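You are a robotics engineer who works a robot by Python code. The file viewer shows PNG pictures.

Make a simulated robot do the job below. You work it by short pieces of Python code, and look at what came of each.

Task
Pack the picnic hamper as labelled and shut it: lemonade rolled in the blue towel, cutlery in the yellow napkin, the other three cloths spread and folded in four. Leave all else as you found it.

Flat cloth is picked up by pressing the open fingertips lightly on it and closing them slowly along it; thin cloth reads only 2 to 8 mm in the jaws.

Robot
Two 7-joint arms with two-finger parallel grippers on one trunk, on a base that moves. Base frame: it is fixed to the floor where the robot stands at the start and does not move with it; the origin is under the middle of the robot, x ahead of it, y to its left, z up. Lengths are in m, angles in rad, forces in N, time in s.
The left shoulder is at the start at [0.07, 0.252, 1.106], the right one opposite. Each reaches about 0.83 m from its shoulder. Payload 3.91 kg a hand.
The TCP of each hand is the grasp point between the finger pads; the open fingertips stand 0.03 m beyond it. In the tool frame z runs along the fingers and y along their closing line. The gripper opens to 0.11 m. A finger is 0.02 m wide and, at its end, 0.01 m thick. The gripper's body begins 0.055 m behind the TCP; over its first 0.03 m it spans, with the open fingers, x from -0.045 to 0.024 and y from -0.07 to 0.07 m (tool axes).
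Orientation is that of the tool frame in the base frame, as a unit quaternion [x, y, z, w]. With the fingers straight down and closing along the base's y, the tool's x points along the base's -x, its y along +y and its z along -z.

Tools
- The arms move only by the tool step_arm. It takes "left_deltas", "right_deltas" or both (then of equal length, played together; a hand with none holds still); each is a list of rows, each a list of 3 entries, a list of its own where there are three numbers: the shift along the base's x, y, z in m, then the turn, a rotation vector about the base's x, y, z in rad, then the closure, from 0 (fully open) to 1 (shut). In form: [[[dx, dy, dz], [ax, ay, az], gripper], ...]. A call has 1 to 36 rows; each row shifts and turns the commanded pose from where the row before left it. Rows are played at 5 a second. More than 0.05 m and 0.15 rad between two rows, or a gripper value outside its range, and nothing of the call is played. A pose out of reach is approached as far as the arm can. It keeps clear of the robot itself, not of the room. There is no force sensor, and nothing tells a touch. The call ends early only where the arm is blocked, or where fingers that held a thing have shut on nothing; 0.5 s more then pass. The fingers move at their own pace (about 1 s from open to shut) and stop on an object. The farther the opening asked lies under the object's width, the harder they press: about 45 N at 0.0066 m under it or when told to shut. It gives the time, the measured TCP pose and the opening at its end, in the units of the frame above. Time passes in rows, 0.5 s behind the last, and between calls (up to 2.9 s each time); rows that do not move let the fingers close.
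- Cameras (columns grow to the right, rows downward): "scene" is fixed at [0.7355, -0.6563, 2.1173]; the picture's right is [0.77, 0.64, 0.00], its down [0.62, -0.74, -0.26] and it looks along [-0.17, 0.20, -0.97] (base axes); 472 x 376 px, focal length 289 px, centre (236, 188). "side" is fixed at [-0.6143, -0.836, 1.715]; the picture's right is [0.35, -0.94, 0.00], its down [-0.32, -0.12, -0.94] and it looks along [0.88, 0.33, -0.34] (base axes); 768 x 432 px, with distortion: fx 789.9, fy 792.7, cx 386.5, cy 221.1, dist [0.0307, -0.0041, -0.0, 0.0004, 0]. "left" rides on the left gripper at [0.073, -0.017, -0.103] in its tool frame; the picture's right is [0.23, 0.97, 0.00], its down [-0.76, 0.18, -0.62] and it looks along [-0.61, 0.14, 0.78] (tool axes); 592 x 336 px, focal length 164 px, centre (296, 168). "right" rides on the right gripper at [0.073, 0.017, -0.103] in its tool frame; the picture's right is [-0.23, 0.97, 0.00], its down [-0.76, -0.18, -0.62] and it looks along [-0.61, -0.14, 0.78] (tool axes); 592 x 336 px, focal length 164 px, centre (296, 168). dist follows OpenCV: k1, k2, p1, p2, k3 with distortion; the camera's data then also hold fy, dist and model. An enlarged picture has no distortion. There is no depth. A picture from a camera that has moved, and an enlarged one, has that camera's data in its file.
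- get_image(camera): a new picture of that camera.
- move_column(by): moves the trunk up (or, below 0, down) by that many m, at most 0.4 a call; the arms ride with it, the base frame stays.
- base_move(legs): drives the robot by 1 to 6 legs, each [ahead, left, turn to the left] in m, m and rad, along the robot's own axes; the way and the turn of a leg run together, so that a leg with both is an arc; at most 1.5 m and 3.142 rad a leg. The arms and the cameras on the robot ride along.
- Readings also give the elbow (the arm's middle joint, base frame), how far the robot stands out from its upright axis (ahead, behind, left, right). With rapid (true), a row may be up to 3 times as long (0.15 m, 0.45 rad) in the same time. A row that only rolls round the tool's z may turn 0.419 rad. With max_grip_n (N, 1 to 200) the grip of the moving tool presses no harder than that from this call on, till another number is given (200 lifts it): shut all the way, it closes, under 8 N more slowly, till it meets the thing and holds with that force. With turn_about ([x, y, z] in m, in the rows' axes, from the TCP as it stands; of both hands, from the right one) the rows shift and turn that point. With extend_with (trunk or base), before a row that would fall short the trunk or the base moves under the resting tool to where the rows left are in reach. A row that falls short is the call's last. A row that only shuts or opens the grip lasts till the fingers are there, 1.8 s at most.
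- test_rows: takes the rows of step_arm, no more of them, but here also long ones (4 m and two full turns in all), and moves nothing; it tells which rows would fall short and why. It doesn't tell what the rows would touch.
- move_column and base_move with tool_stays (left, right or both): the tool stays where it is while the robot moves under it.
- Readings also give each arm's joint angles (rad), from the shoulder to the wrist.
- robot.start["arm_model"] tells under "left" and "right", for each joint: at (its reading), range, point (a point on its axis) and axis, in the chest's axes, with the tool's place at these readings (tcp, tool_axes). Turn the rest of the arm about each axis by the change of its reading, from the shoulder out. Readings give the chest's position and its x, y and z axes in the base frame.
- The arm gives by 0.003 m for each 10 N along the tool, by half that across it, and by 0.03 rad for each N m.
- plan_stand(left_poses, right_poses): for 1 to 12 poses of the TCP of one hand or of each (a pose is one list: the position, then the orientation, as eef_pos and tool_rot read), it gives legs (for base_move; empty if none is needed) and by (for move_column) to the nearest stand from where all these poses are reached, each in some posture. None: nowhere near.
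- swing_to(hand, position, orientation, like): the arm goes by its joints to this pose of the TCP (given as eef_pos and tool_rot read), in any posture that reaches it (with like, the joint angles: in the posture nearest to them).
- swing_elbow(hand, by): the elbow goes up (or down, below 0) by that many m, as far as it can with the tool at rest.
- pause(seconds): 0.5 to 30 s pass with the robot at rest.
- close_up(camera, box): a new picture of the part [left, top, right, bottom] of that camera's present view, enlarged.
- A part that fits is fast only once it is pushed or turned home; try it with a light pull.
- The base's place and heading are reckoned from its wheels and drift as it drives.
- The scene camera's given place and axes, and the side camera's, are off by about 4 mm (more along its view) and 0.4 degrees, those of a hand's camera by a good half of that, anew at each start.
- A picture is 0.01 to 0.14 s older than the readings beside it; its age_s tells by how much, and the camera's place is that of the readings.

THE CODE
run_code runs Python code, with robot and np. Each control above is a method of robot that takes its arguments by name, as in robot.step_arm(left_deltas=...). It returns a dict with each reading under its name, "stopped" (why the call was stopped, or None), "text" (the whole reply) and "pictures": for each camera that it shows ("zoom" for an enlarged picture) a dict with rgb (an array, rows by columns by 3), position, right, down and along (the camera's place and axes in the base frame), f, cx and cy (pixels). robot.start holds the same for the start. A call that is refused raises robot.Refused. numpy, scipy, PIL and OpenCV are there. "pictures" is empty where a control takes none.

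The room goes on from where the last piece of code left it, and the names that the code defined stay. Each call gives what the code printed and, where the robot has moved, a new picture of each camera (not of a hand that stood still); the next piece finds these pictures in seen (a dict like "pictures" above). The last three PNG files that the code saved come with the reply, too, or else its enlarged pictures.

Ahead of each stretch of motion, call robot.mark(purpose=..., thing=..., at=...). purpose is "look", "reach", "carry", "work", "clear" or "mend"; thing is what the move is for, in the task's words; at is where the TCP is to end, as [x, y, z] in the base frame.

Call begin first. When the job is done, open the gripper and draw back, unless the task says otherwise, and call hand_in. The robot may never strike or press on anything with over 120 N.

Request:
begin()

```text
The code runs in /workdir/runs/start0.
time_s: 0.0
left_eef_pos: [0.3621, -0.0203, 1.3266]
left_tool_rot: [0.004, 1.0, -0.004, 0.002]
left_gripper_width: 0.11
left_joint angles: [2.962, 0.047, -1.442, 1.138, 2.37, -2.005, 1.333]
left_elbow: [0.2801, 0.238, 1.3649]
right_eef_pos: [0.254, -0.3531, 1.2406]
right_tool_rot: [0.001, 1.0, 0.001, -0.002]
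right_gripper_width: 0.11
right_joint angles: [0.965, 2.361, 0.244, 2.039, -0.546, 1.803, -2.634]
right_elbow: [-0.01, -0.481, 1.335]
trunk travel left (down, up): [-0.37, 0.144]
robot x, y, heading: [0.0002, -0.0032, 0.002]
stands out: [0.41, 0.3, 0.31, 0.56]
chest position: [0.0525, -0.0002, 1.1156]
chest axes: [[0.8717, 0.0, -0.4901], [0.0, 1.0, 0.0], [0.4901, 0.0, 0.8717]]
at 0 s; pictures: scene, right, left, side
```

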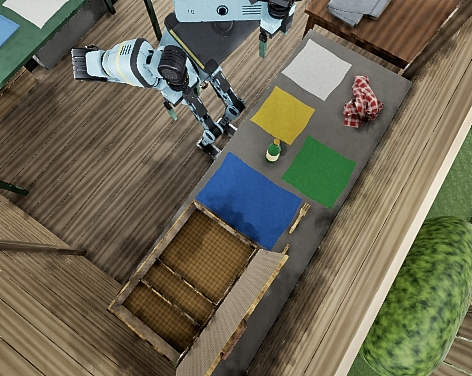

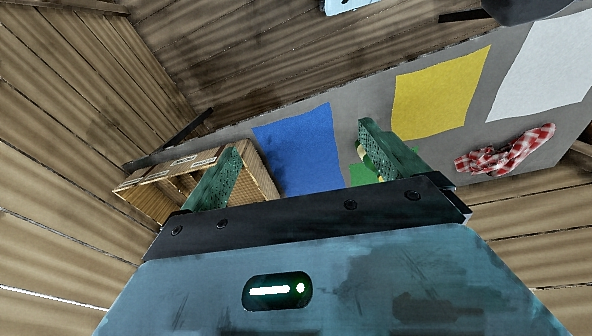

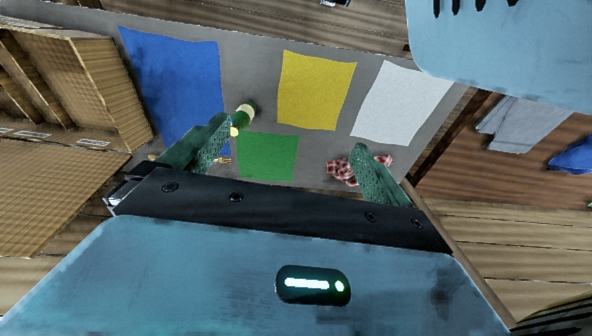

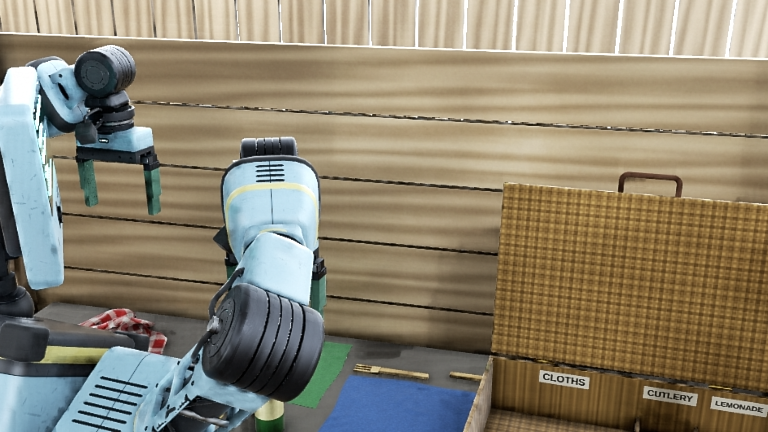

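```python
import numpy as np, json
from PIL import Image
s=robot.start
for k,v in s.items():
    if k not in('pictures','text'): print(k, v)
for k,v in s['pictures'].items():
    print(k,{a:b for a,b in v.items() if a!='rgb'})
r=robot.close_up(camera='scene',box=[180,20,420,260])
Image.fromarray(r['pictures']['zoom']['rgb']).save('z1.png')
print({a:b for a,b in r['pictures']['zoom'].items() if a!='rgb'}, r['pictures']['zoom']['rgb'].shape)
r=robot.close_up(camera='scene',box=[95,180,325,376])
Image.fromarray(r['pictures']['zoom']['rgb']).save('z2.png')
r=robot.close_up(camera='side',box=[330,160,768,432])
Image.fromarray(r['pictures']['zoom']['rgb']).save('z3.png')
```

```text
stopped None
time_s 0.0
left_eef_pos [0.3621, -0.0203, 1.3266]
left_tool_rot [0.004, 1.0, -0.004, 0.002]
left_gripper_width 0.11
left_joint angles [2.962, 0.047, -1.442, 1.138, 2.37, -2.005, 1.333]
left_elbow [0.2801, 0.238, 1.3649]
right_eef_pos [0.254, -0.3531, 1.2406]
right_tool_rot [0.001, 1.0, 0.001, -0.002]
right_gripper_width 0.11
right_joint angles [0.965, 2.361, 0.244, 2.039, -0.546, 1.803, -2.634]
right_elbow [-0.01, -0.481, 1.335]
trunk travel left (down, up) [-0.37, 0.144]
robot x, y, heading [0.0002, -0.0032, 0.002]
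stands out [0.41, 0.3, 0.31, 0.56]
chest position [0.0525, -0.0002, 1.1156]
chest axes [[0.8717, 0.0, -0.4901], [0.0, 1.0, 0.0], [0.4901, 0.0, 0.8717]]
arm_model {'left': {'at': [2.96113, 0.04677, -1.44182, 1.13726, 2.37051, -2.00538, 1.33326], 'range': [[-1.15192, 2.96706], [-0.40143, 2.56563], [-2.56563, 2.56563], [0.03491, 2.51327], [-2.86234, 2.86234], [-2.00713, 2.00713], [-3.00197, 3.00197]], 'point': [[0.02, 0.182, 0.0], [0.02, 0.252, 0.0], [0.0379, 0.2567, 0.0981], [0.0761, 0.2378, 0.3291], [0.0794, 0.1651, 0.4017], [0.0727, -0.0185, 0.501], [0.0998, -0.0191, 0.4531]], 'axis': [[0.0, -1.0, 0.0], [-0.9838, 0.0, 0.1795], [-0.1793, -0.0467, -0.9827], [0.9767, -0.1285, -0.1721], [0.0319, 0.8793, -0.4752], [-0.8484, -0.2275, -0.478], [-0.4927, 0.0093, 0.8701]], 'slides': [False, False, False, False, False, False, False], 'tcp': [0.1663, -0.0203, 0.3356], 'tool_axes': [[-0.8701, 0.0081, -0.4928], [0.0116, 0.9999, -0.0041], [0.4927, -0.0093, -0.8701]]}, 'right': {'at': [0.96569, 2.36056, 0.244, 2.03837, -0.54699, 1.80293, -2.63457], 'range': [[-1.15192, 2.96706], [-0.40143, 2.56563], [-2.56563, 2.56563], [0.03491, 2.51327], [-2.86234, 2.86234], [-2.00713, 2.00713], [-3.00197, 3.00197]], 'point': [[0.02, -0.182, 0.0], [0.02, -0.252, 0.0], [-0.0383, -0.3223, 0.0403], [-0.162, -0.4811, 0.1613], [-0.11, -0.4514, 0.2448], [0.0218, -0.3531, 0.3737], [0.0486, -0.3531, 0.3256]], 'axis': [[0.0, -1.0, 0.0], [-0.5689, 0.0, -0.8224], [-0.5841, -0.704, 0.404], [-0.6993, 0.6892, 0.19], [0.6312, 0.4705, 0.6166], [-0.4226, 0.8753, -0.2352], [0.4878, 0.001, -0.873]], 'slides': [False, False, False, False, False, False, False], 'tcp': [0.1145, -0.353, 0.2078], 'tool_axes': [[-0.873, 0.0023, -0.4878], [0.0015, 1.0, 0.0019], [0.4878, 0.001, -0.873]]}}
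scene {'position': array([ 0.7355, -0.6563,  2.1173]), 'right': array([0.7708, 0.6371, 0.    ]), 'down': array([ 0.6151, -0.7441, -0.2607]), 'along': array([-0.1661,  0.2009, -0.9654]), 'f': 289.3, 'cx': 236.0, 'cy': 188.0, 'age_s': 0.085}
right {'position': array([ 0.182 , -0.3361,  1.3448]), 'right': array([2.292e-01, 9.733e-01, 7.000e-04]), 'down': array([ 0.7628, -0.1801,  0.6211]), 'along': array([ 0.6047, -0.1418, -0.7837]), 'f': 163.5, 'cx': 296.0, 'cy': 168.0, 'age_s': 0.085}
left {'position': array([ 0.2878, -0.0359,  1.4301]), 'right': array([-0.2194,  0.9756, -0.0095]), 'down': array([0.761 , 0.1772, 0.624 ]), 'along': array([ 0.6105,  0.1296, -0.7813]), 'f': 163.5, 'cx': 296.0, 'cy': 168.0, 'age_s': 0.076}
side {'position': array([-0.6143, -0.836 ,  1.715 ]), 'right': array([ 0.3489, -0.9371,  0.    ]), 'down': array([-0.3197, -0.119 , -0.94  ]), 'along': array([ 0.8809,  0.328 , -0.3411]), 'f': 789.9, 'cx': 386.5, 'cy': 221.1, 'fy': 792.7, 'dist': array([ 0.0307, -0.0041, -0.    ,  0.0004,  0.    ]), 'model': 'radial', 'age_s': 0.094}
{'position': array([ 0.7355, -0.6563,  2.1173]), 'right': array([0.7708, 0.6371, 0.    ]), 'down': array([ 0.6151, -0.7441, -0.2607]), 'along': array([-0.1661,  0.2009, -0.9654]), 'f': 453.2, 'cx': 135.7, 'cy': 263.2, 'age_s': 0.085} (376, 472, 3)
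at 0 s; pictures: z1.png, z2.png, z3.png
```

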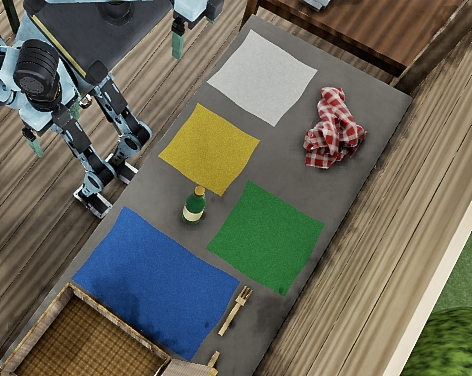

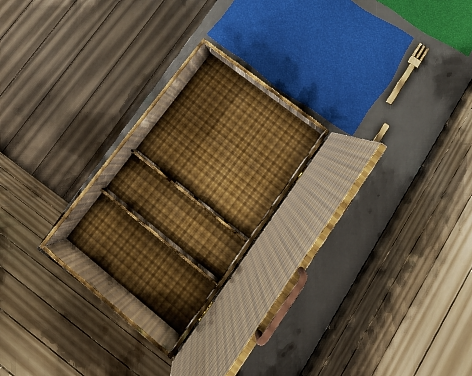

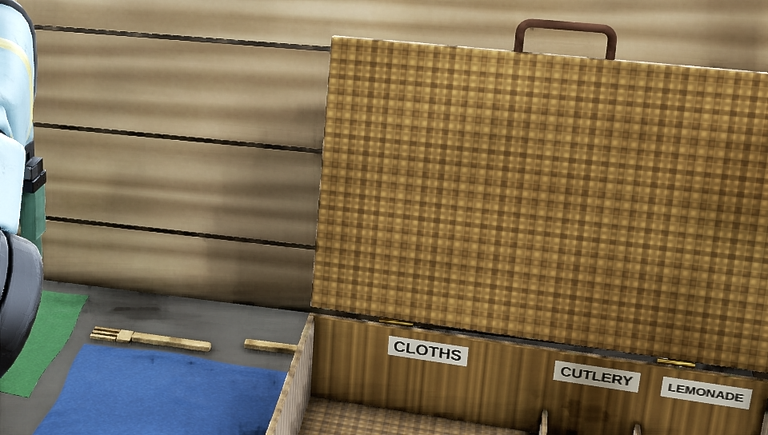

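```python
import cv2
from scipy.spatial.transform import Rotation as Rot
def ray(p,u,v):
    if 'dist' in p and p.get('dist') is not None:
        K=np.array([[p['f'],0,p['cx']],[0,p.get('fy',p['f']),p['cy']],[0,0,1]])
        x,y=cv2.undistortPoints(np.array([[[u,v]]],float),K,np.array(p['dist']))[0,0]
    else:
        x=(u-p['cx'])/p['f']; y=(v-p['cy'])/p['f']
    d=x*np.array(p['right'])+y*np.array(p['down'])+np.array(p['along'])
    return np.array(p['position']),d/np.linalg.norm(d)
def onz(p,u,v,z):
    o,d=ray(p,u,v); return o+d*(z-o[2])/d[2]
def proj(p,X):
    X=np.atleast_2d(X)-np.array(p['position'])
    z=X@np.array(p['along']); x=X@np.array(p['right'])/z; y=X@np.array(p['down'])/z
    if p.get('dist') is not None:
        k=p['dist']; r2=x*x+y*y; f=1+k[0]*r2+k[1]*r2*r2+k[4]*r2**3
        x,y=x*f+2*k[2]*x*y+k[3]*(r2+2*x*x), y*f+k[2]*(r2+2*y*y)+2*k[3]*x*y
    return np.stack([p['f']*x+p['cx'],p.get('fy',p['f'])*y+p['cy']],1)
def tri(*obs):
    A=np.zeros((3,3));b=np.zeros(3);rs=[]
    for p,u,v in obs:
        o,d=ray(p,u,v);M=np.eye(3)-np.outer(d,d);A+=M;b+=M@o;rs.append((o,M))
    X=np.linalg.solve(A,b)
    return X.round(4),[round(float(np.linalg.norm(M@(X-o))),4) for o,M in rs]
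def zoom(cam,box,name=None,up=2):
    p=robot.close_up(camera=cam,box=list(box))['pictures']['zoom']
    if name:
        im=Image.fromarray(p['rgb']); 
        if up!=1: im=im.resize((im.width*up,im.height*up),Image.BICUBIC)
        im.save(name)
    return p
def ortho(p,x0,x1,y0,y1,z,res=0.001,name=None,grid=0.05,img=False):
    # top view: columns = -y (left of picture is +y), rows = -x (top is +x)
    xs=np.arange(x1,x0,-res); ys=np.arange(y1,y0,-res)
    X,Y=np.meshgrid(xs,ys,indexing='ij')
    P=np.stack([X.ravel(),Y.ravel(),np.full(X.size,z)],1)
    uv=proj(p,P).astype(np.float32)
    dep=(P-np.array(p['position']))@np.array(p['along']); uv[dep<0.01]=-100
    out=cv2.remap(p['rgb'],uv[:,0].reshape(X.shape),uv[:,1].reshape(X.shape),cv2.INTER_CUBIC)
    raw=out.copy()
    if grid:
        ov=out.copy()
        for x in np.arange(np.ceil(x0/grid)*grid,x1,grid):
            r=int(round((x1-x)/res)); cv2.line(ov,(0,r),(out.shape[1],r),(255,255,255),1)
        for y in np.arange(np.ceil(y0/grid)*grid,y1,grid):
            c=int(round((y1-y)/res)); cv2.line(ov,(c,0),(c,out.shape[0]),(255,255,255),1)
        out=cv2.addWeighted(ov,0.3,out,0.7,0)
        for x in np.arange(np.ceil(x0/grid)*grid,x1,grid):
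            r=int(round((x1-x)/res)); cv2.putText(out,'%.2f'%x,(2,r-2),cv2.FONT_HERSHEY_SIMPLEX,0.38,(255,255,0),1)
        for y in np.arange(np.ceil(y0/grid)*grid,y1,grid):
            c=int(round((y1-y)/res)); cv2.putText(out,'%.2f'%y,(c+2,10),cv2.FONT_HERSHEY_SIMPLEX,0.38,(255,255,0),1)
    if name: Image.fromarray(out).save(name)
    return raw if img else None
S0=robot.start['pictures']
A=zoom('scene',[240,80,340,160],'z1.png')
B=zoom('scene',[250,130,370,226],'z2.png')
C=zoom('scene',[230,180,330,260],'z3.png')
for p in (A,B,C): print(p['f'],p['cx'],p['cy'])
```

```text
1359.6 -17.8 507.6
1133.0 -53.8 227.2
1359.6 29.2 37.6
at 0 s; pictures: z1.png, z2.png, z3.png
```

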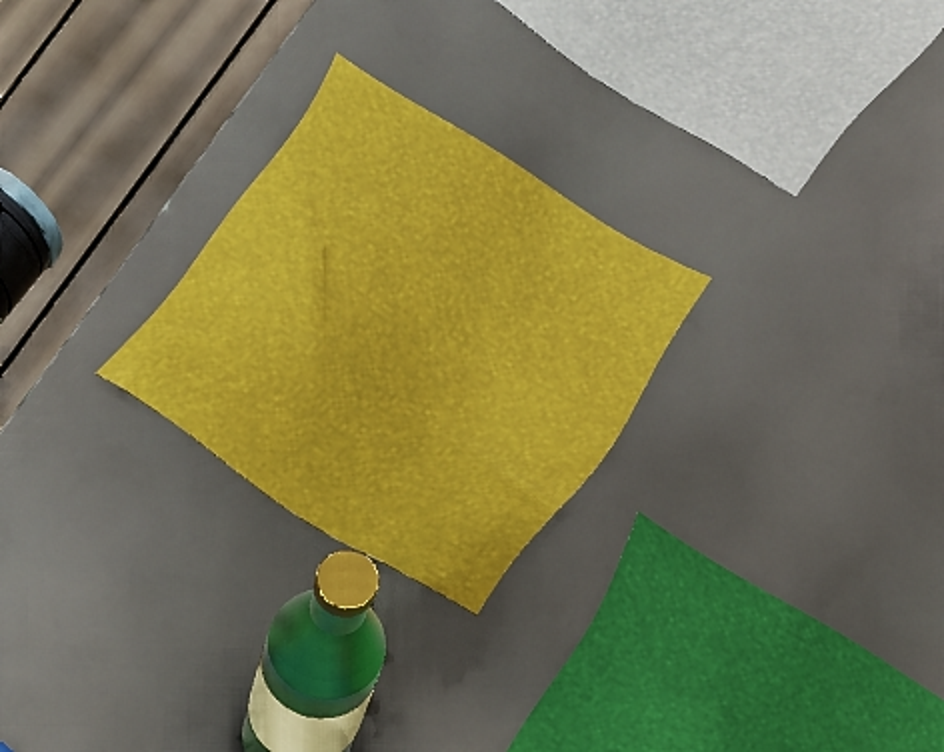

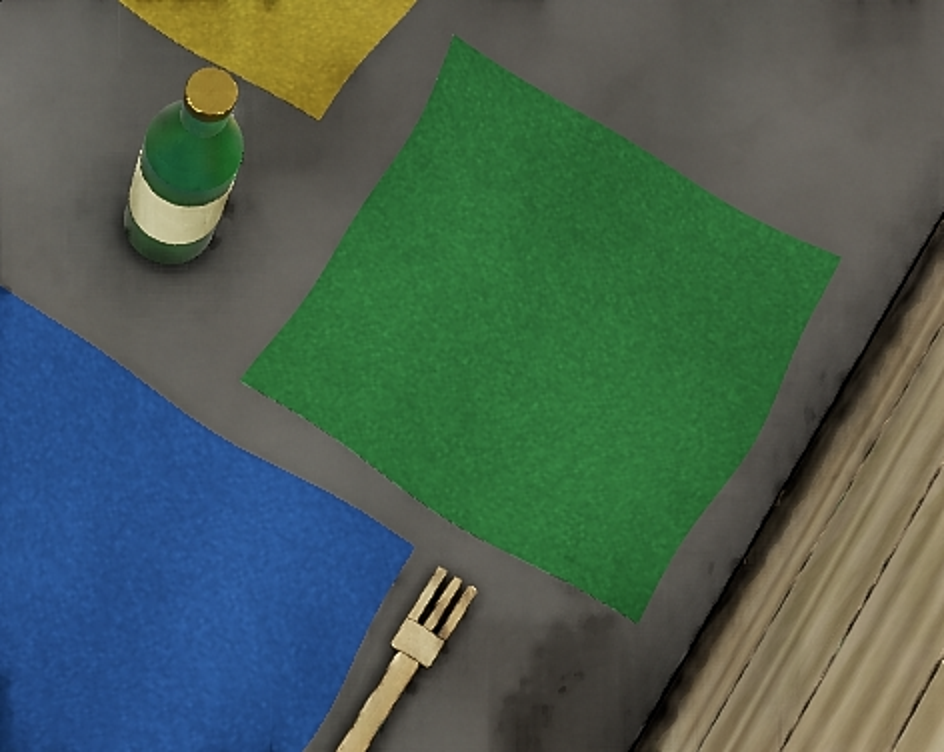

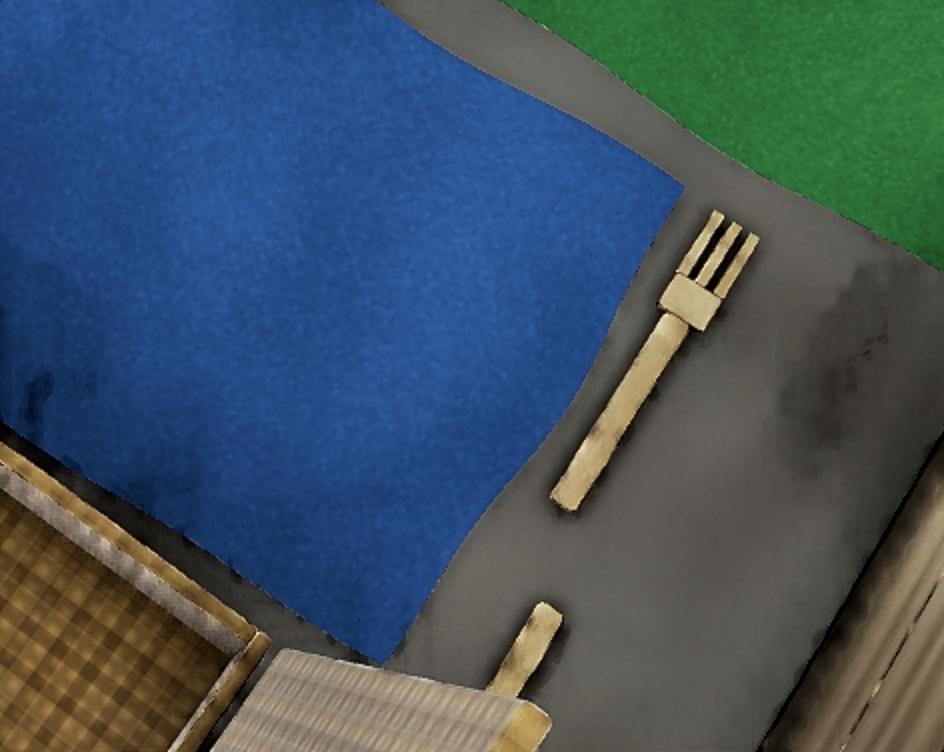

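```python
L1=zoom('left',[250,30,470,200],'z1.png')
R1=zoom('right',[380,0,592,190],'z2.png')
L2=zoom('left',[0,0,280,200],'z3.png')
for p in (L1,R1,L2): print(p['f'],p['cx'],p['cy'],p['rgb'].shape)
```

```text
323.1 169.5 272.8 (336, 592, 3)
289.1 68.5 297.1 (336, 592, 3)
274.7 497.3 282.2 (336, 592, 3)
at 0 s; pictures: z1.png, z2.png, z3.png
```

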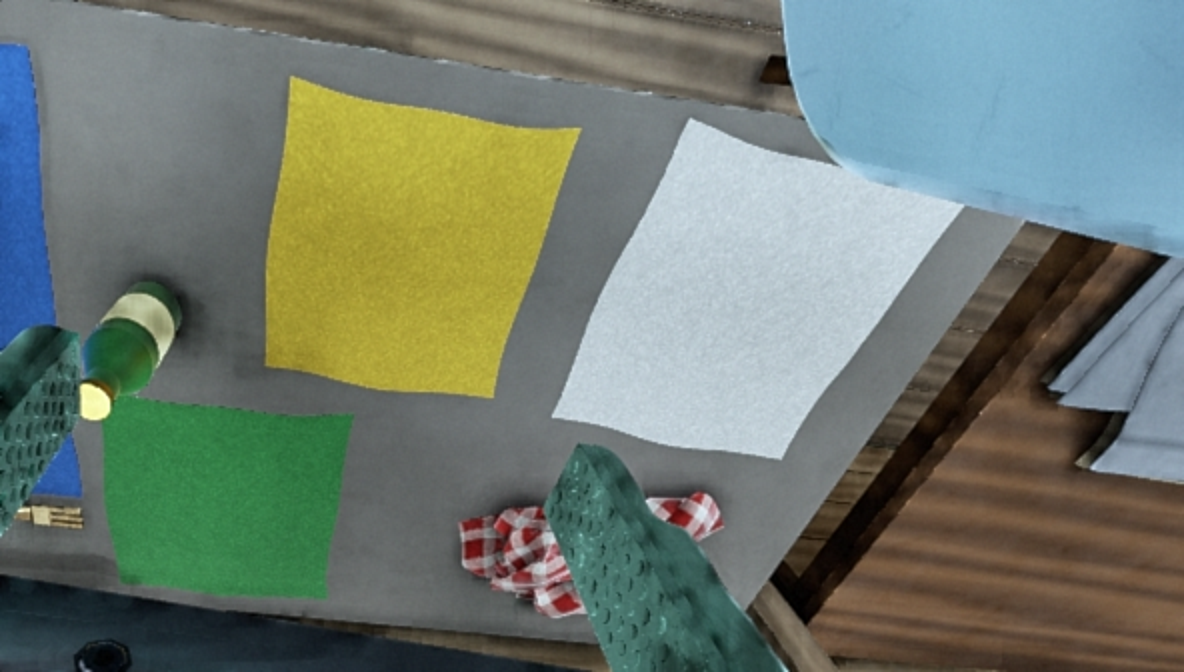

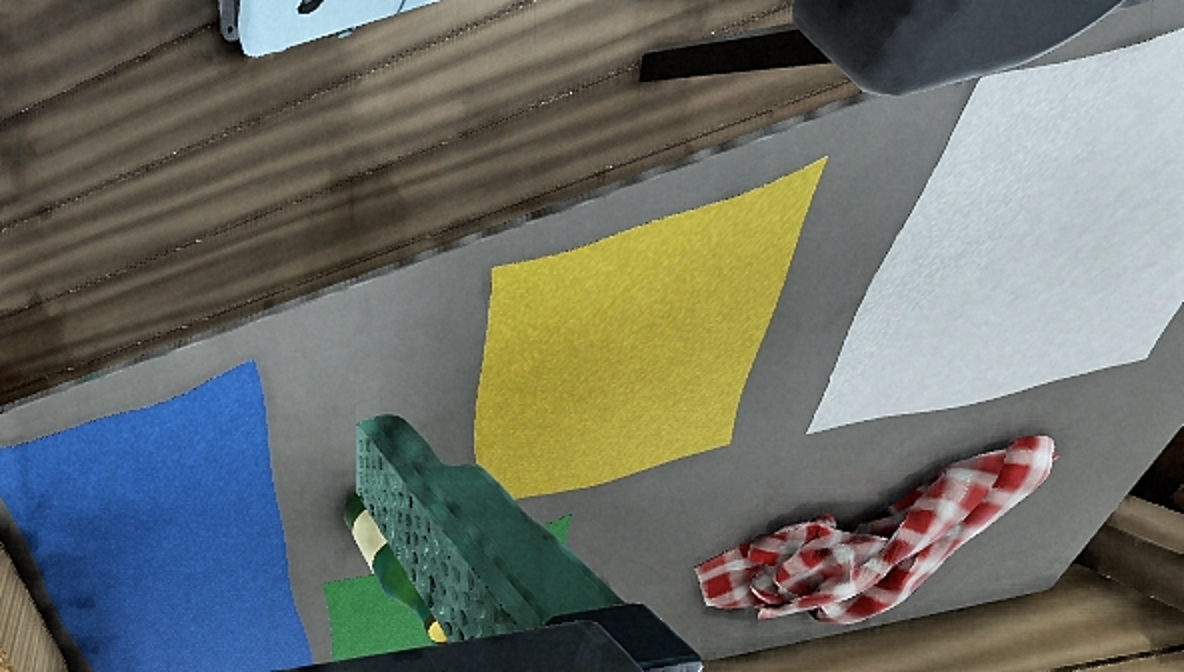

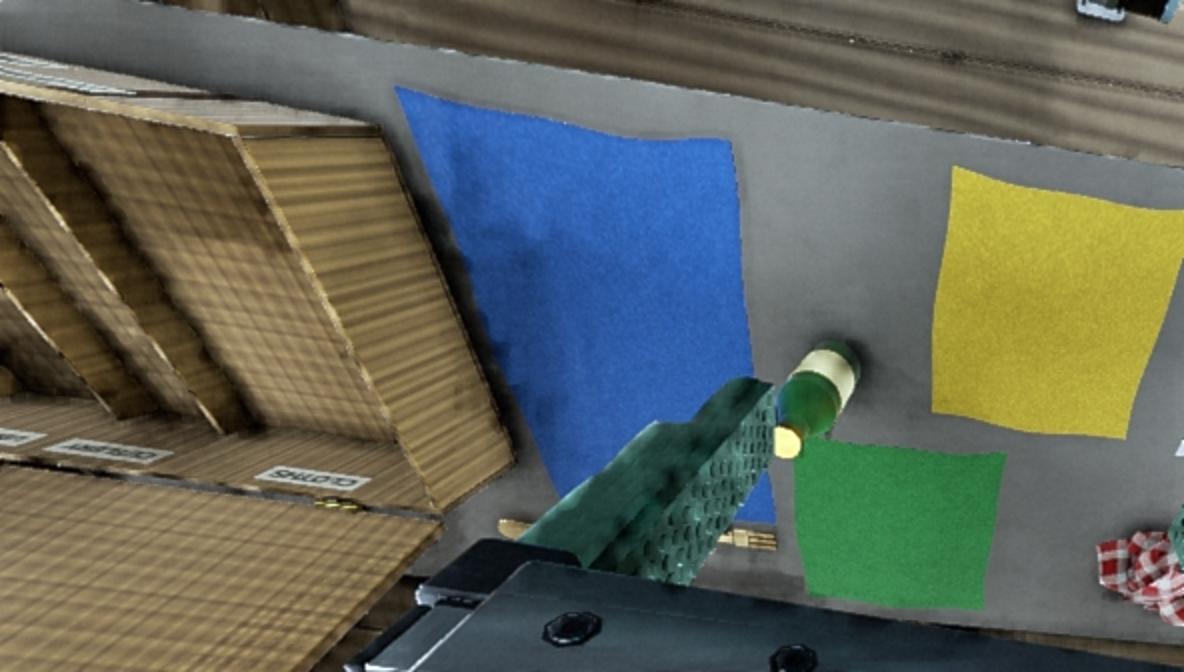

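```python
h=lambda p,u,v:(p,u/2,v/2)
print(tri(h(A,96,373),h(L1,291,76),h(R1,492,268)))
print(tri(h(A,337,53),h(L1,581,128),h(R1,828,156)))
print(tri(h(A,711,278),h(L1,494,398),h(R1,731,444)))
print(tri(h(A,479,614),h(L1,265,367)))
print(tri(h(A,797,196),h(L1,552,417),h(R1,807,433)))
print(tri(h(A,638,512),h(L1,353,415),h(R1,571,515)))
print('cap',tri(h(A,347,578),h(L1,95,400)))
print('L-R',tri(h(L1,291,76),h(R1,492,268)),tri(h(L1,581,128),h(R1,828,156)))
```

```text
(array([ 0.3317, -0.0687,  0.8032]), [0.0072, 0.0073, 0.0014])
(array([0.3121, 0.1712, 0.7972]), [0.0064, 0.0064, 0.0017])
(array([0.5546, 0.1904, 0.796 ]), [0.0057, 0.0056, 0.0007])
(array([ 0.5736, -0.051 ,  0.8027]), [0.0075, 0.0075])
(array([0.5617, 0.2619, 0.7935]), [0.0064, 0.0061, 0.0004])
(array([0.6048, 0.0493, 0.8005]), [0.007, 0.0062, 0.0011])
cap (array([ 0.5406, -0.1634,  0.9953]), [0.0071, 0.0071])
L-R (array([ 0.3275, -0.0729,  0.8114]), [0.0029, 0.0029]) (array([0.3092, 0.1635, 0.805 ]), [0.0024, 0.0024])
at 0 s; pictures: none, as the robot has not moved
```

```python
def mosaic(cam,x0,x1,y0,y1,z,res=0.001,tile=0.35,name=None,grid=0.05):
    base=robot.get_image(camera=cam)['pictures'][cam]
    xs=np.arange(x1,x0,-res); ys=np.arange(y1,y0,-res)
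    out=np.zeros((len(xs),len(ys),3),np.uint8)
    nx=int(np.ceil((x1-x0)/tile)); ny=int(np.ceil((y1-y0)/tile))
    H,W=base['rgb'].shape[:2]
    for ri in np.array_split(np.arange(len(xs)),nx):
        for ci in np.array_split(np.arange(len(ys)),ny):
            X,Y=np.meshgrid(xs[ri],ys[ci],indexing='ij')
            P=np.stack([X.ravel(),Y.ravel(),np.full(X.size,z)],1)
            uv=proj(base,P[::37])
            b=[max(0,int(uv[:,0].min()-3)),max(0,int(uv[:,1].min()-3)),min(W,int(uv[:,0].max()+4)),min(H,int(uv[:,1].max()+4))]
            if b[2]-b[0]<8 or b[3]-b[1]<8: continue
            p=robot.close_up(camera=cam,box=b)['pictures']['zoom']
            uv=(proj(p,P)-0.5).astype(np.float32)
            out[ri[0]:ri[-1]+1,ci[0]:ci[-1]+1]=cv2.remap(p['rgb'],uv[:,0].reshape(X.shape),uv[:,1].reshape(X.shape),cv2.INTER_CUBIC)
    raw=out.copy()
    out=drawgrid(out,x0,x1,y0,y1,res,grid)
    if name: Image.fromarray(out).save(name)
    return raw
def drawgrid(out,x0,x1,y0,y1,res,grid):
    if not grid: return out
    ov=out.copy()
    for x in np.arange(np.ceil(x0/grid)*grid,x1,grid):
        r=int(round((x1-x)/res)); cv2.line(ov,(0,r),(out.shape[1],r),(255,255,255),1)
    for y in np.arange(np.ceil(y0/grid)*grid,y1,grid):
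        c=int(round((y1-y)/res)); cv2.line(ov,(c,0),(c,out.shape[0]),(255,255,255),1)
    out=cv2.addWeighted(ov,0.25,out,0.75,0)
    for x in np.arange(np.ceil(x0/grid)*grid,x1,grid):
        r=int(round((x1-x)/res)); cv2.putText(out,'%.2f'%x,(2,r-2),cv2.FONT_HERSHEY_SIMPLEX,0.38,(255,255,0),1)
    for y in np.arange(np.ceil(y0/grid)*grid,y1,grid):
        c=int(round((y1-y)/res)); cv2.putText(out,'%.2f'%y,(c+2,10),cv2.FONT_HERSHEY_SIMPLEX,0.38,(255,255,0),1)
    return out
M0=mosaic('scene',0.2,1.0,-0.7,0.7,0.80,name='z1.png')
M1=mosaic('scene',0.2,1.0,-1.4,-0.4,0.80,name='z2.png')
ortho(S0['left'],0.2,1.0,-0.7,0.7,0.80,name='z3.png')
```

```text
at 0 s; pictures: z1.png, z2.png, z3.png
```

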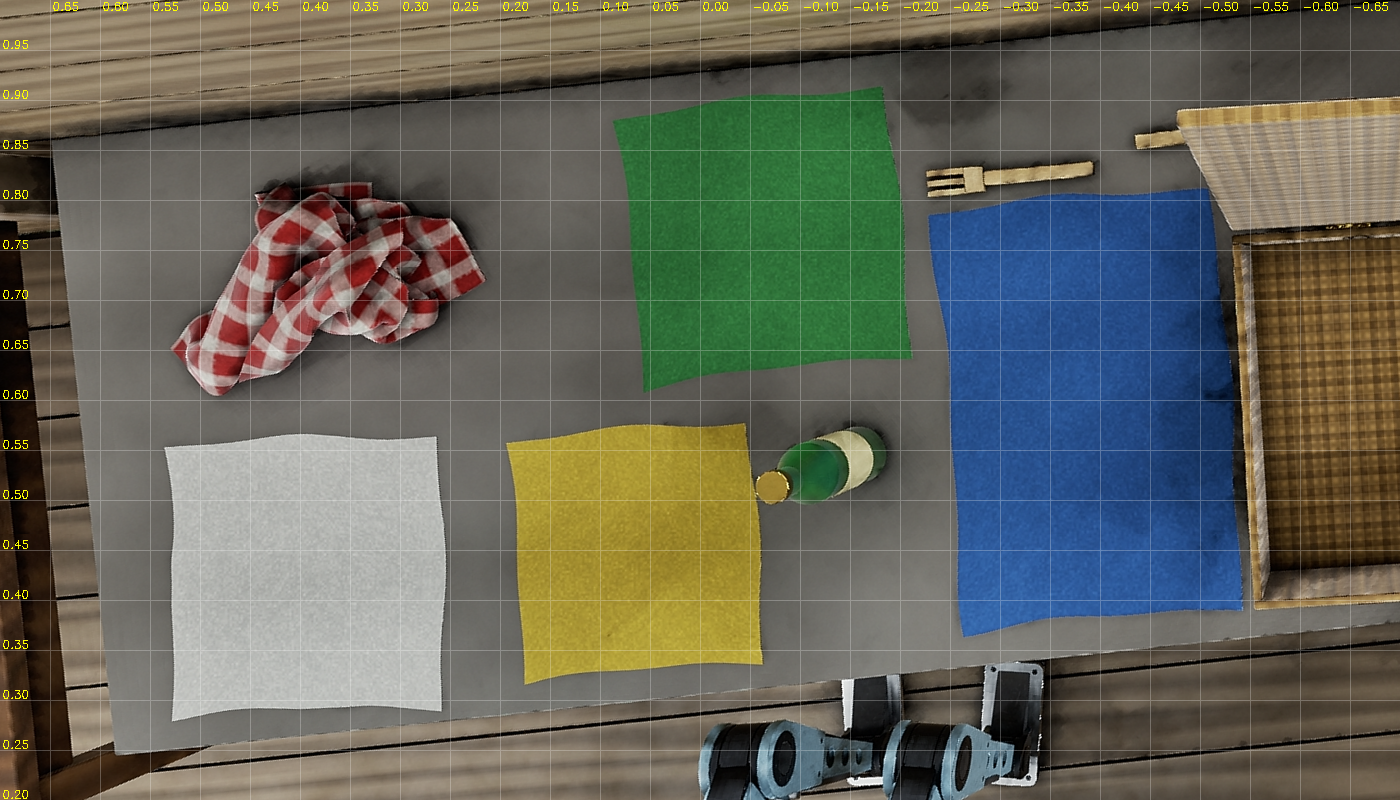

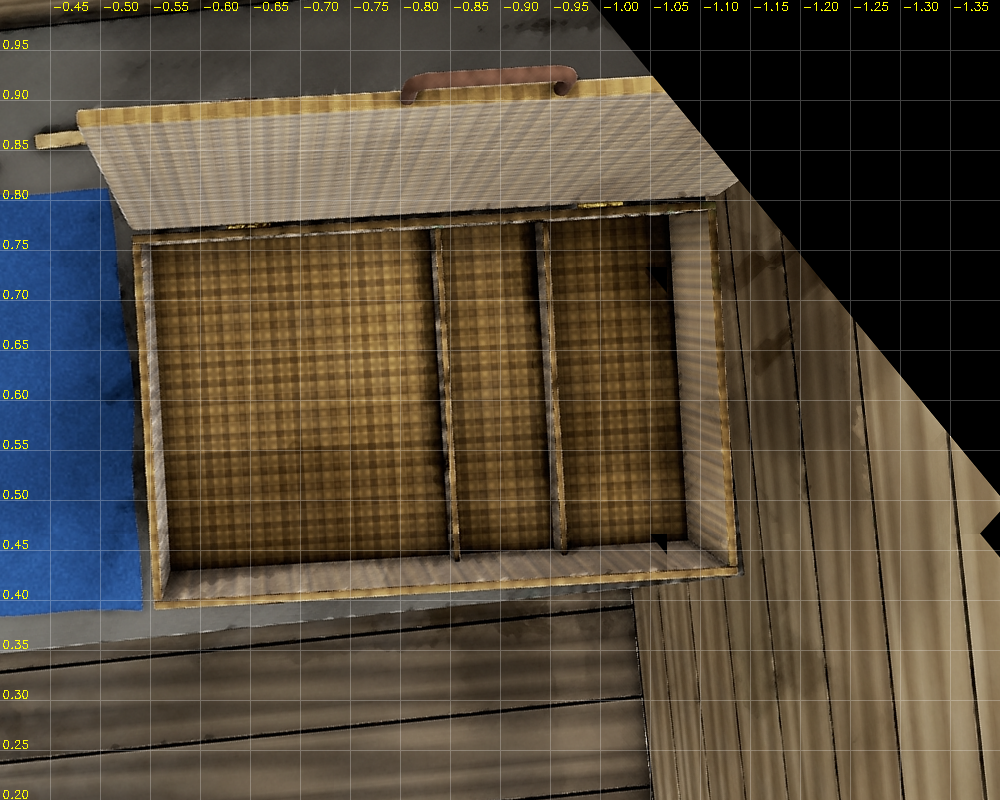

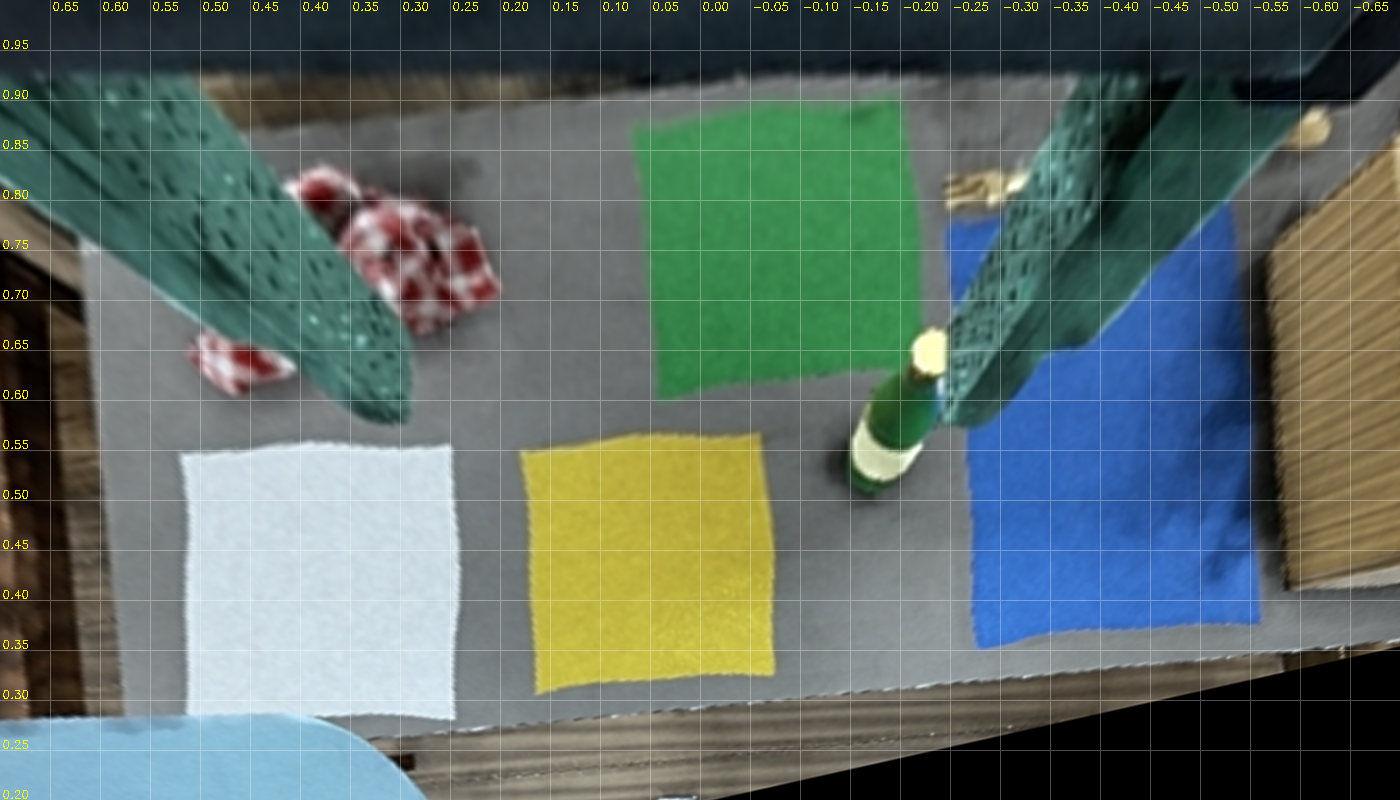

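```python
D=zoom('scene',[100,190,280,376],'z1.png')
E=zoom('side',[440,330,768,432],'z2.png',up=1)
F=zoom('scene',[60,0,310,190],'z3.png')
for p in (D,E,F): print(p['f'],p['cx'],p['cy'],p['rgb'].shape)
```

```text
584.8 329.0 -4.0 (376, 472, 3)
1865.7 -126.1 -84.8 (435, 768, 3)
546.2 332.3 354.9 (376, 472, 3)
at 0 s; pictures: z1.png, z2.png, z3.png
```

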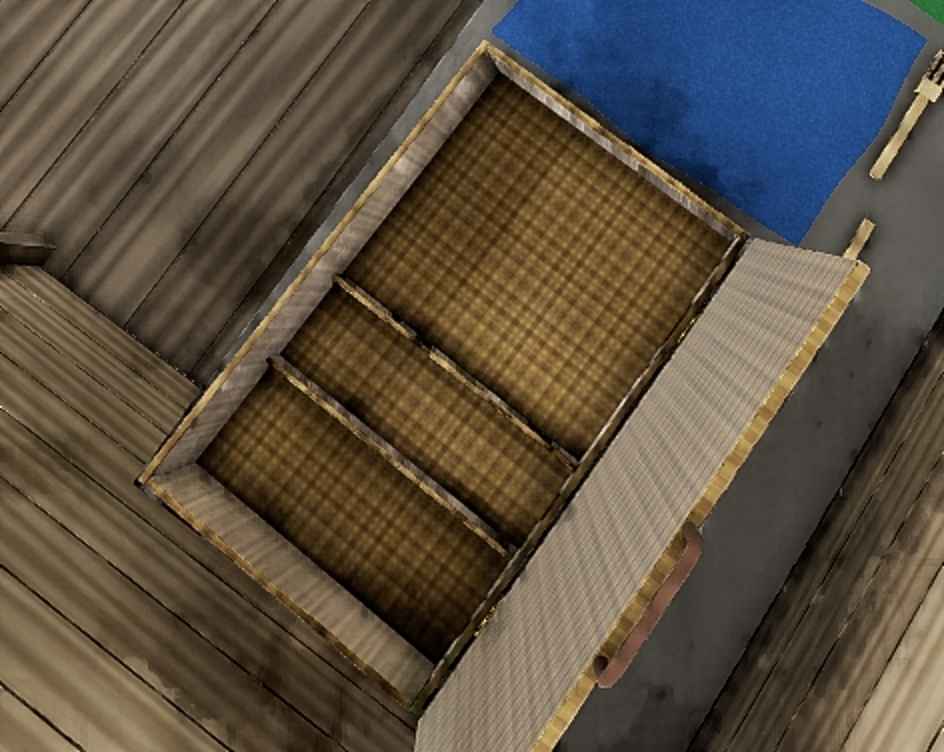

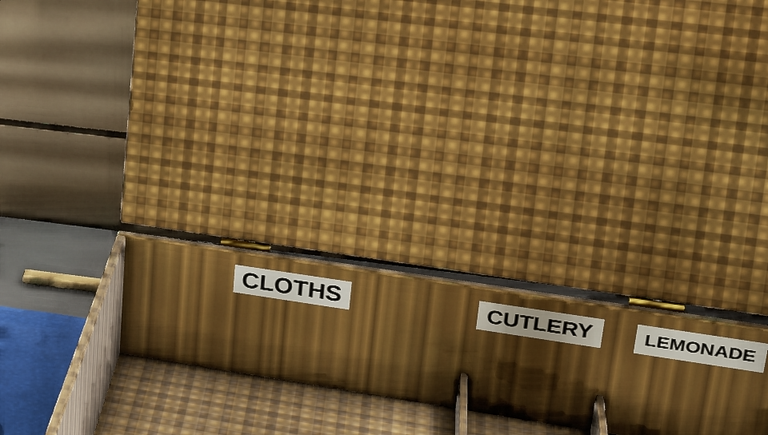

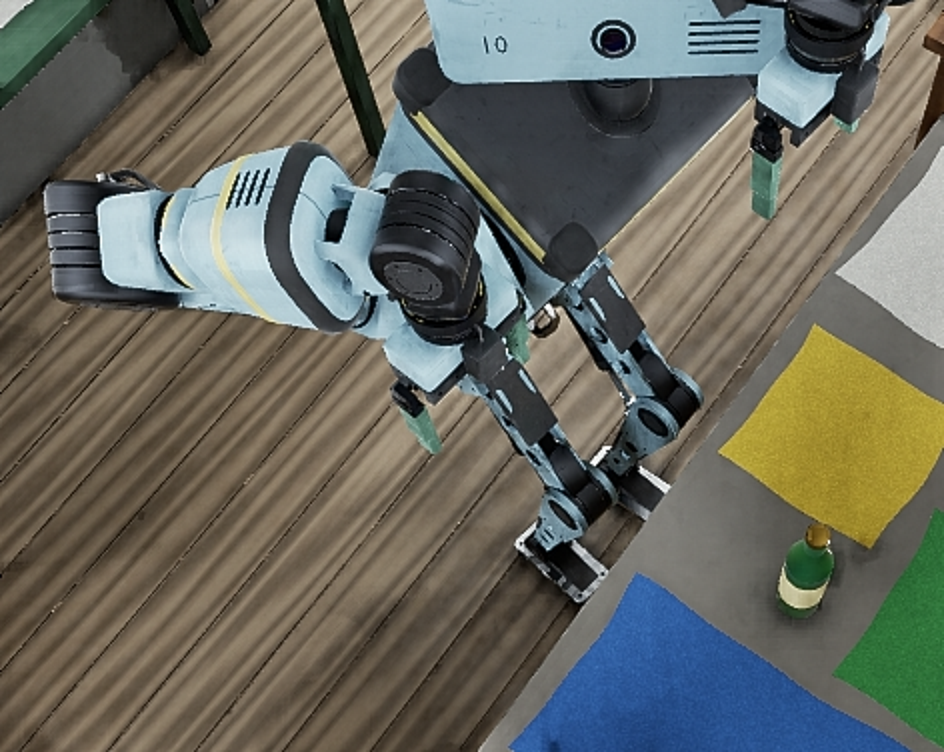

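```python
print('back-left rim',tri(h(D,745,234),(E,119,232)), tri(h(D,745,234),(E,119,232),h(L2,438,514)))
print('front-left rim',tri(h(D,485,42),h(L2,237,126)))
print('div1 back top',tri(h(D,578,463),(E,464,374)),'div2',tri(h(D,515,553),(E,600,397)))
print('hinge1',tri(h(D,690,324),(E,246,244)),'hinge2',tri(h(D,484,622),(E,657,303)))
print('floor back-left',onz(E,120,356,0.808), onz(E,120,356,0.812))
G=zoom('side',[480,150,768,300],'z1.png',up=1)
Hh=zoom('scene',[200,240,300,376],'z2.png')
Bs=zoom('side',[200,340,400,432],'z3.png',up=1)
for z in (0.92,0.93):
  print([onz(D,u/2,v/2,z).round(3) for u,v in [(485,42),(745,234),(138,483),(420,705)]])
print([onz(D,u/2,v/2,0.808).round(3) for u,v in [(502,72),(199,463),(345,272),(332,288),(281,353),(268,368)]])
```

```text
back-left rim (array([ 0.757, -0.546,  0.928]), [0.0003, 0.0003]) (array([ 0.7489, -0.5507,  0.9351]), [0.0088, 0.0037, 0.0094])
front-left rim (array([ 0.4172, -0.5687,  0.9276]), [0.0095, 0.0095])
div1 back top (array([ 0.7701, -0.8289,  0.8462]), [0.0036, 0.0036]) div2 (array([ 0.7762, -0.9329,  0.845 ]), [0.0036, 0.0036])
hinge1 (array([ 0.7694, -0.6491,  0.9307]), [0.001, 0.001]) hinge2 (array([ 0.7895, -0.9698,  0.9319]), [0.0023, 0.0023])
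floor back-left [ 0.75683656 -0.55211611  0.808     ] [ 0.75078965 -0.55336808  0.812     ]
[array([ 0.424, -0.565,  0.92 ]), array([ 0.757, -0.546,  0.92 ]), array([ 0.456, -1.096,  0.92 ]), array([ 0.791, -1.063,  0.92 ])]
[array([ 0.427, -0.565,  0.93 ]), array([ 0.757, -0.546,  0.93 ]), array([ 0.459, -1.092,  0.93 ]), array([ 0.79, -1.06,  0.93])]
[array([ 0.433, -0.57 ,  0.808]), array([ 0.465, -1.083,  0.808]), array([ 0.449, -0.844,  0.808]), array([ 0.45 , -0.866,  0.808]), array([ 0.454, -0.949,  0.808]), array([ 0.454, -0.969,  0.808])]
at 0 s; pictures: z1.png, z2.png, z3.png
```

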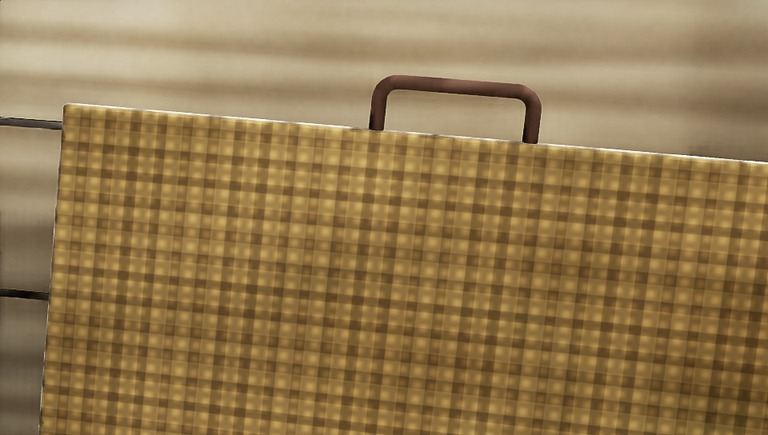

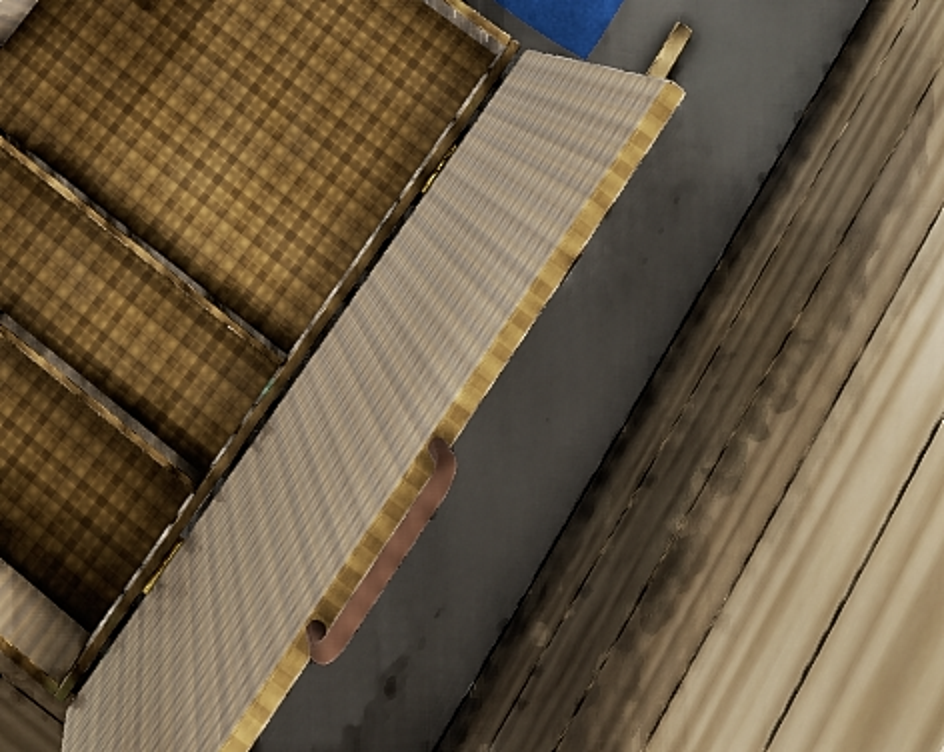

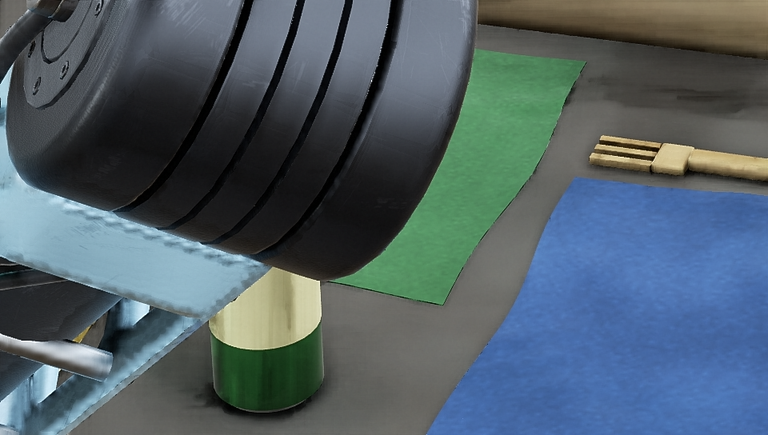

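```python
Fs=zoom('side',[50,140,200,225],'z1.png',up=1)
Fs2=zoom('side',[210,240,360,325],'z2.png',up=1)
Fc=zoom('scene',[150,70,230,134])
Fd=zoom('scene',[235,10,315,74])
Image.fromarray(np.hstack([Fc['rgb'],Fd['rgb']])).resize((1416,564),Image.BICUBIC).save('z3.png')
def tipcorners(pos,q,w=0.11):
    R=Rot.from_quat(q).as_matrix()
    return np.array([np.array(pos)+R@np.array([sx*0.01,sy*(w/2+t),0.03]) for sy in(-1,1) for t in (0,0.01) for sx in(-1,1)])
tl=tipcorners(s['left_eef_pos'],s['left_tool_rot']); tr=tipcorners(s['right_eef_pos'],s['right_tool_rot'])
print(proj(Fs,tl).round(0)); print(proj(Fs2,tr).round(0)); print((proj(Fc,tr)*1.5).round(0)); print(((proj(Fd,tl)+[472,0])*1.5).round(0))
```

```text
[[536. 374.]
 [496. 394.]
 [563. 377.]
 [524. 398.]
 [248. 335.]
 [206. 355.]
 [223. 332.]
 [180. 351.]]
[[551. 436.]
 [518. 469.]
 [585. 442.]
 [553. 475.]
 [190. 371.]
 [153. 401.]
 [159. 365.]
 [121. 395.]]
[[237. 434.]
 [200. 405.]
 [220. 452.]
 [183. 422.]
 [423. 244.]
 [386. 216.]
 [440. 227.]
 [403. 199.]]
[[ 954.  406.]
 [ 913.  377.]
 [ 938.  423.]
 [ 897.  394.]
 [1131.  224.]
 [1090.  197.]
 [1146.  208.]
 [1106.  181.]]
at 0 s; pictures: z1.png, z2.png, z3.png
```

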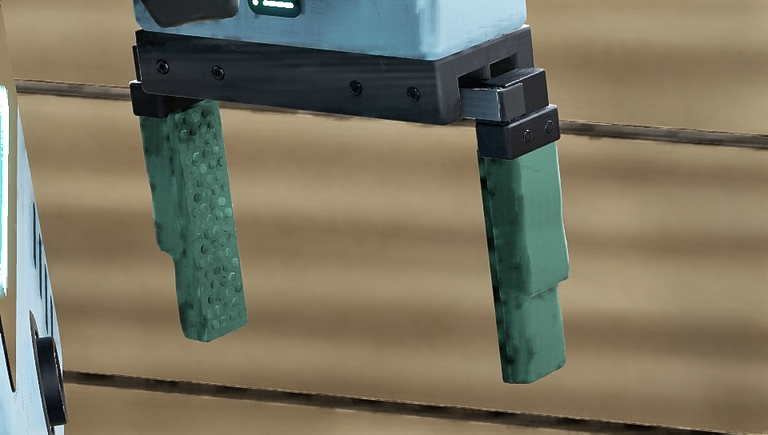

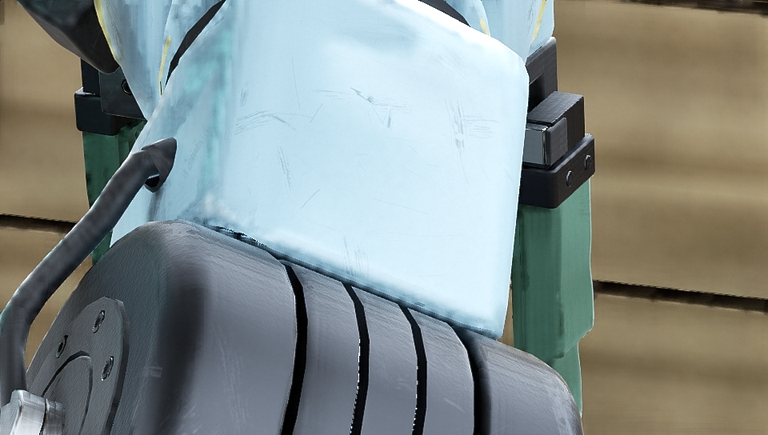

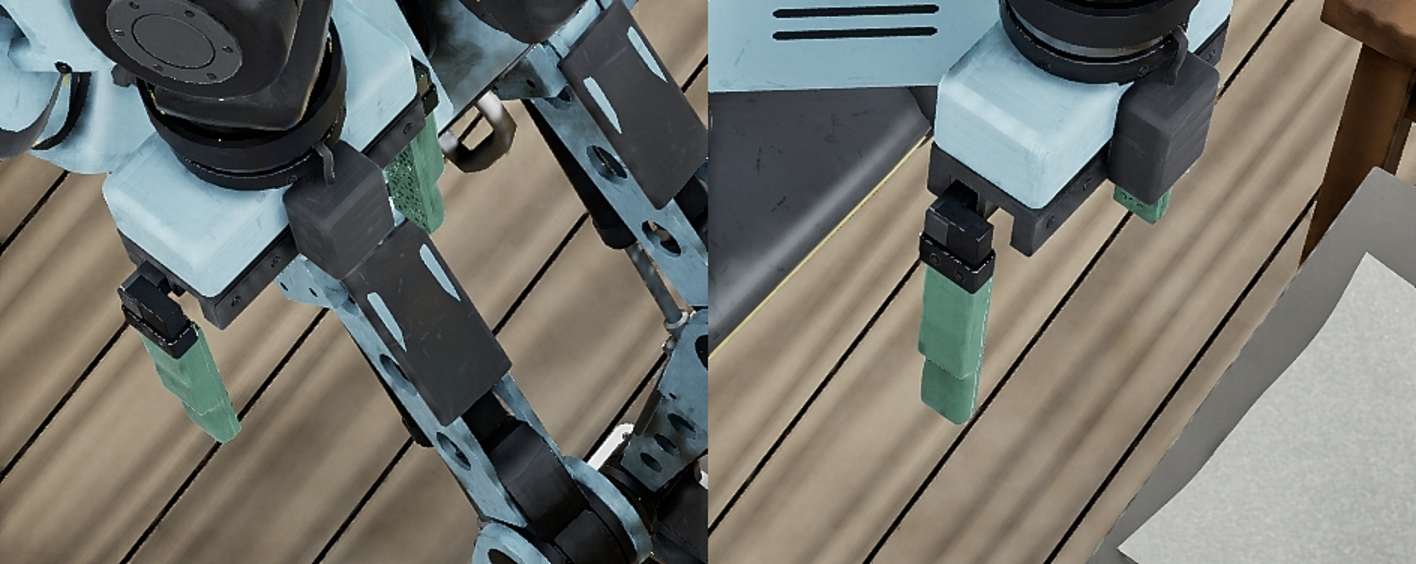

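```python
AM=s['arm_model']
def fk(hand,q,st,full=False):
    m=AM[hand]; R=np.eye(3); t=np.zeros(3); pts=[]; axs=[]
    for i in range(7):
        a=np.array(m['axis'][i]); a=a/np.linalg.norm(a); p=np.array(m['point'][i])
        pts.append(R@p+t); axs.append(R@a)
        Ri=Rot.from_rotvec(a*(q[i]-m['at'][i])).as_matrix()
        t=R@(p-Ri@p)+t; R=R@Ri
    C=np.array(st['chest axes']).T; c=np.array(st['chest position'])
    P=C@(R@np.array(m['tcp'])+t)+c; Rt=C@R@np.array(m['tool_axes']).T
    if full: return P,Rt,np.array([C@p+c for p in pts]),np.array([C@a for a in axs])
    return P,Rt
for hd in ('left','right'):
    P,Rt,pts,axs=fk(hd,s[hd+'_joint angles'],s,True); print(P.round(3)); print(pts.round(3)); print(np.linalg.norm(np.diff(np.vstack([pts,P]),axis=0),axis=1).round(3))
R0=Rot.from_quat([0,1,0,0])
def ori(yaw=0,tx=0,ty=0):
    "down tool; yaw about z (deg), then tilt about base x, base y (deg). ty<0: fingers point ahead; tx>0: fingers point to +y"
    return Rot.from_euler('y',ty,degrees=True)*Rot.from_euler('x',tx,degrees=True)*Rot.from_euler('z',yaw,degrees=True)*R0
def pose(p,R): return [float(x) for x in p]+[float(x) for x in R.as_quat()]
for x in (0.6,0.7,0.75,0.8,0.865,0.95):
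    r=robot.plan_stand(right_poses=[pose([x,-0.25,0.83],ori(90))]); print(x,r['text'])
for x in (0.2,0.25,0.3):
    r=robot.plan_stand(right_poses=[pose([x,-0.1,0.83],ori(90))]); print(x,r['text'])
```

```text
[ 0.362 -0.02   1.327]
[[ 0.07   0.182  1.106]
 [ 0.07   0.252  1.106]
 [ 0.134  0.257  1.183]
 [ 0.28   0.238  1.365]
 [ 0.318  0.165  1.427]
 [ 0.361 -0.019  1.517]
 [ 0.361 -0.019  1.462]]
[0.07  0.1   0.235 0.103 0.209 0.055 0.135]
[ 0.254 -0.353  1.24 ]
[[ 0.07  -0.182  1.106]
 [ 0.07  -0.252  1.106]
 [ 0.039 -0.322  1.17 ]
 [-0.01  -0.481  1.336]
 [ 0.077 -0.451  1.383]
 [ 0.255 -0.353  1.43 ]
 [ 0.255 -0.353  1.375]]
[0.07  0.1   0.235 0.103 0.209 0.055 0.135]
0.6 legs: []
by: -0.1
0.7 legs: [[0.15, 0.0, 0.0]]
by: 0.0
0.75 legs: [[0.15, 0.0, 0.0]]
by: -0.1
0.8 legs: [[0.225, 0.0, 0.0]]
by: 0.0
0.865 legs: [[0.225, 0.0, 0.0], [0.0, 0.0, 0.262]]
by: 0.0
0.95 legs: [[0.15, -0.15, 0.0], [0.0, 0.0, 1.047]]
by: 0.0
0.2 legs: []
by: 0.1
0.25 legs: []
by: 0.1
0.3 legs: []
by: 0.0
at 0 s; pictures: scene, side
```

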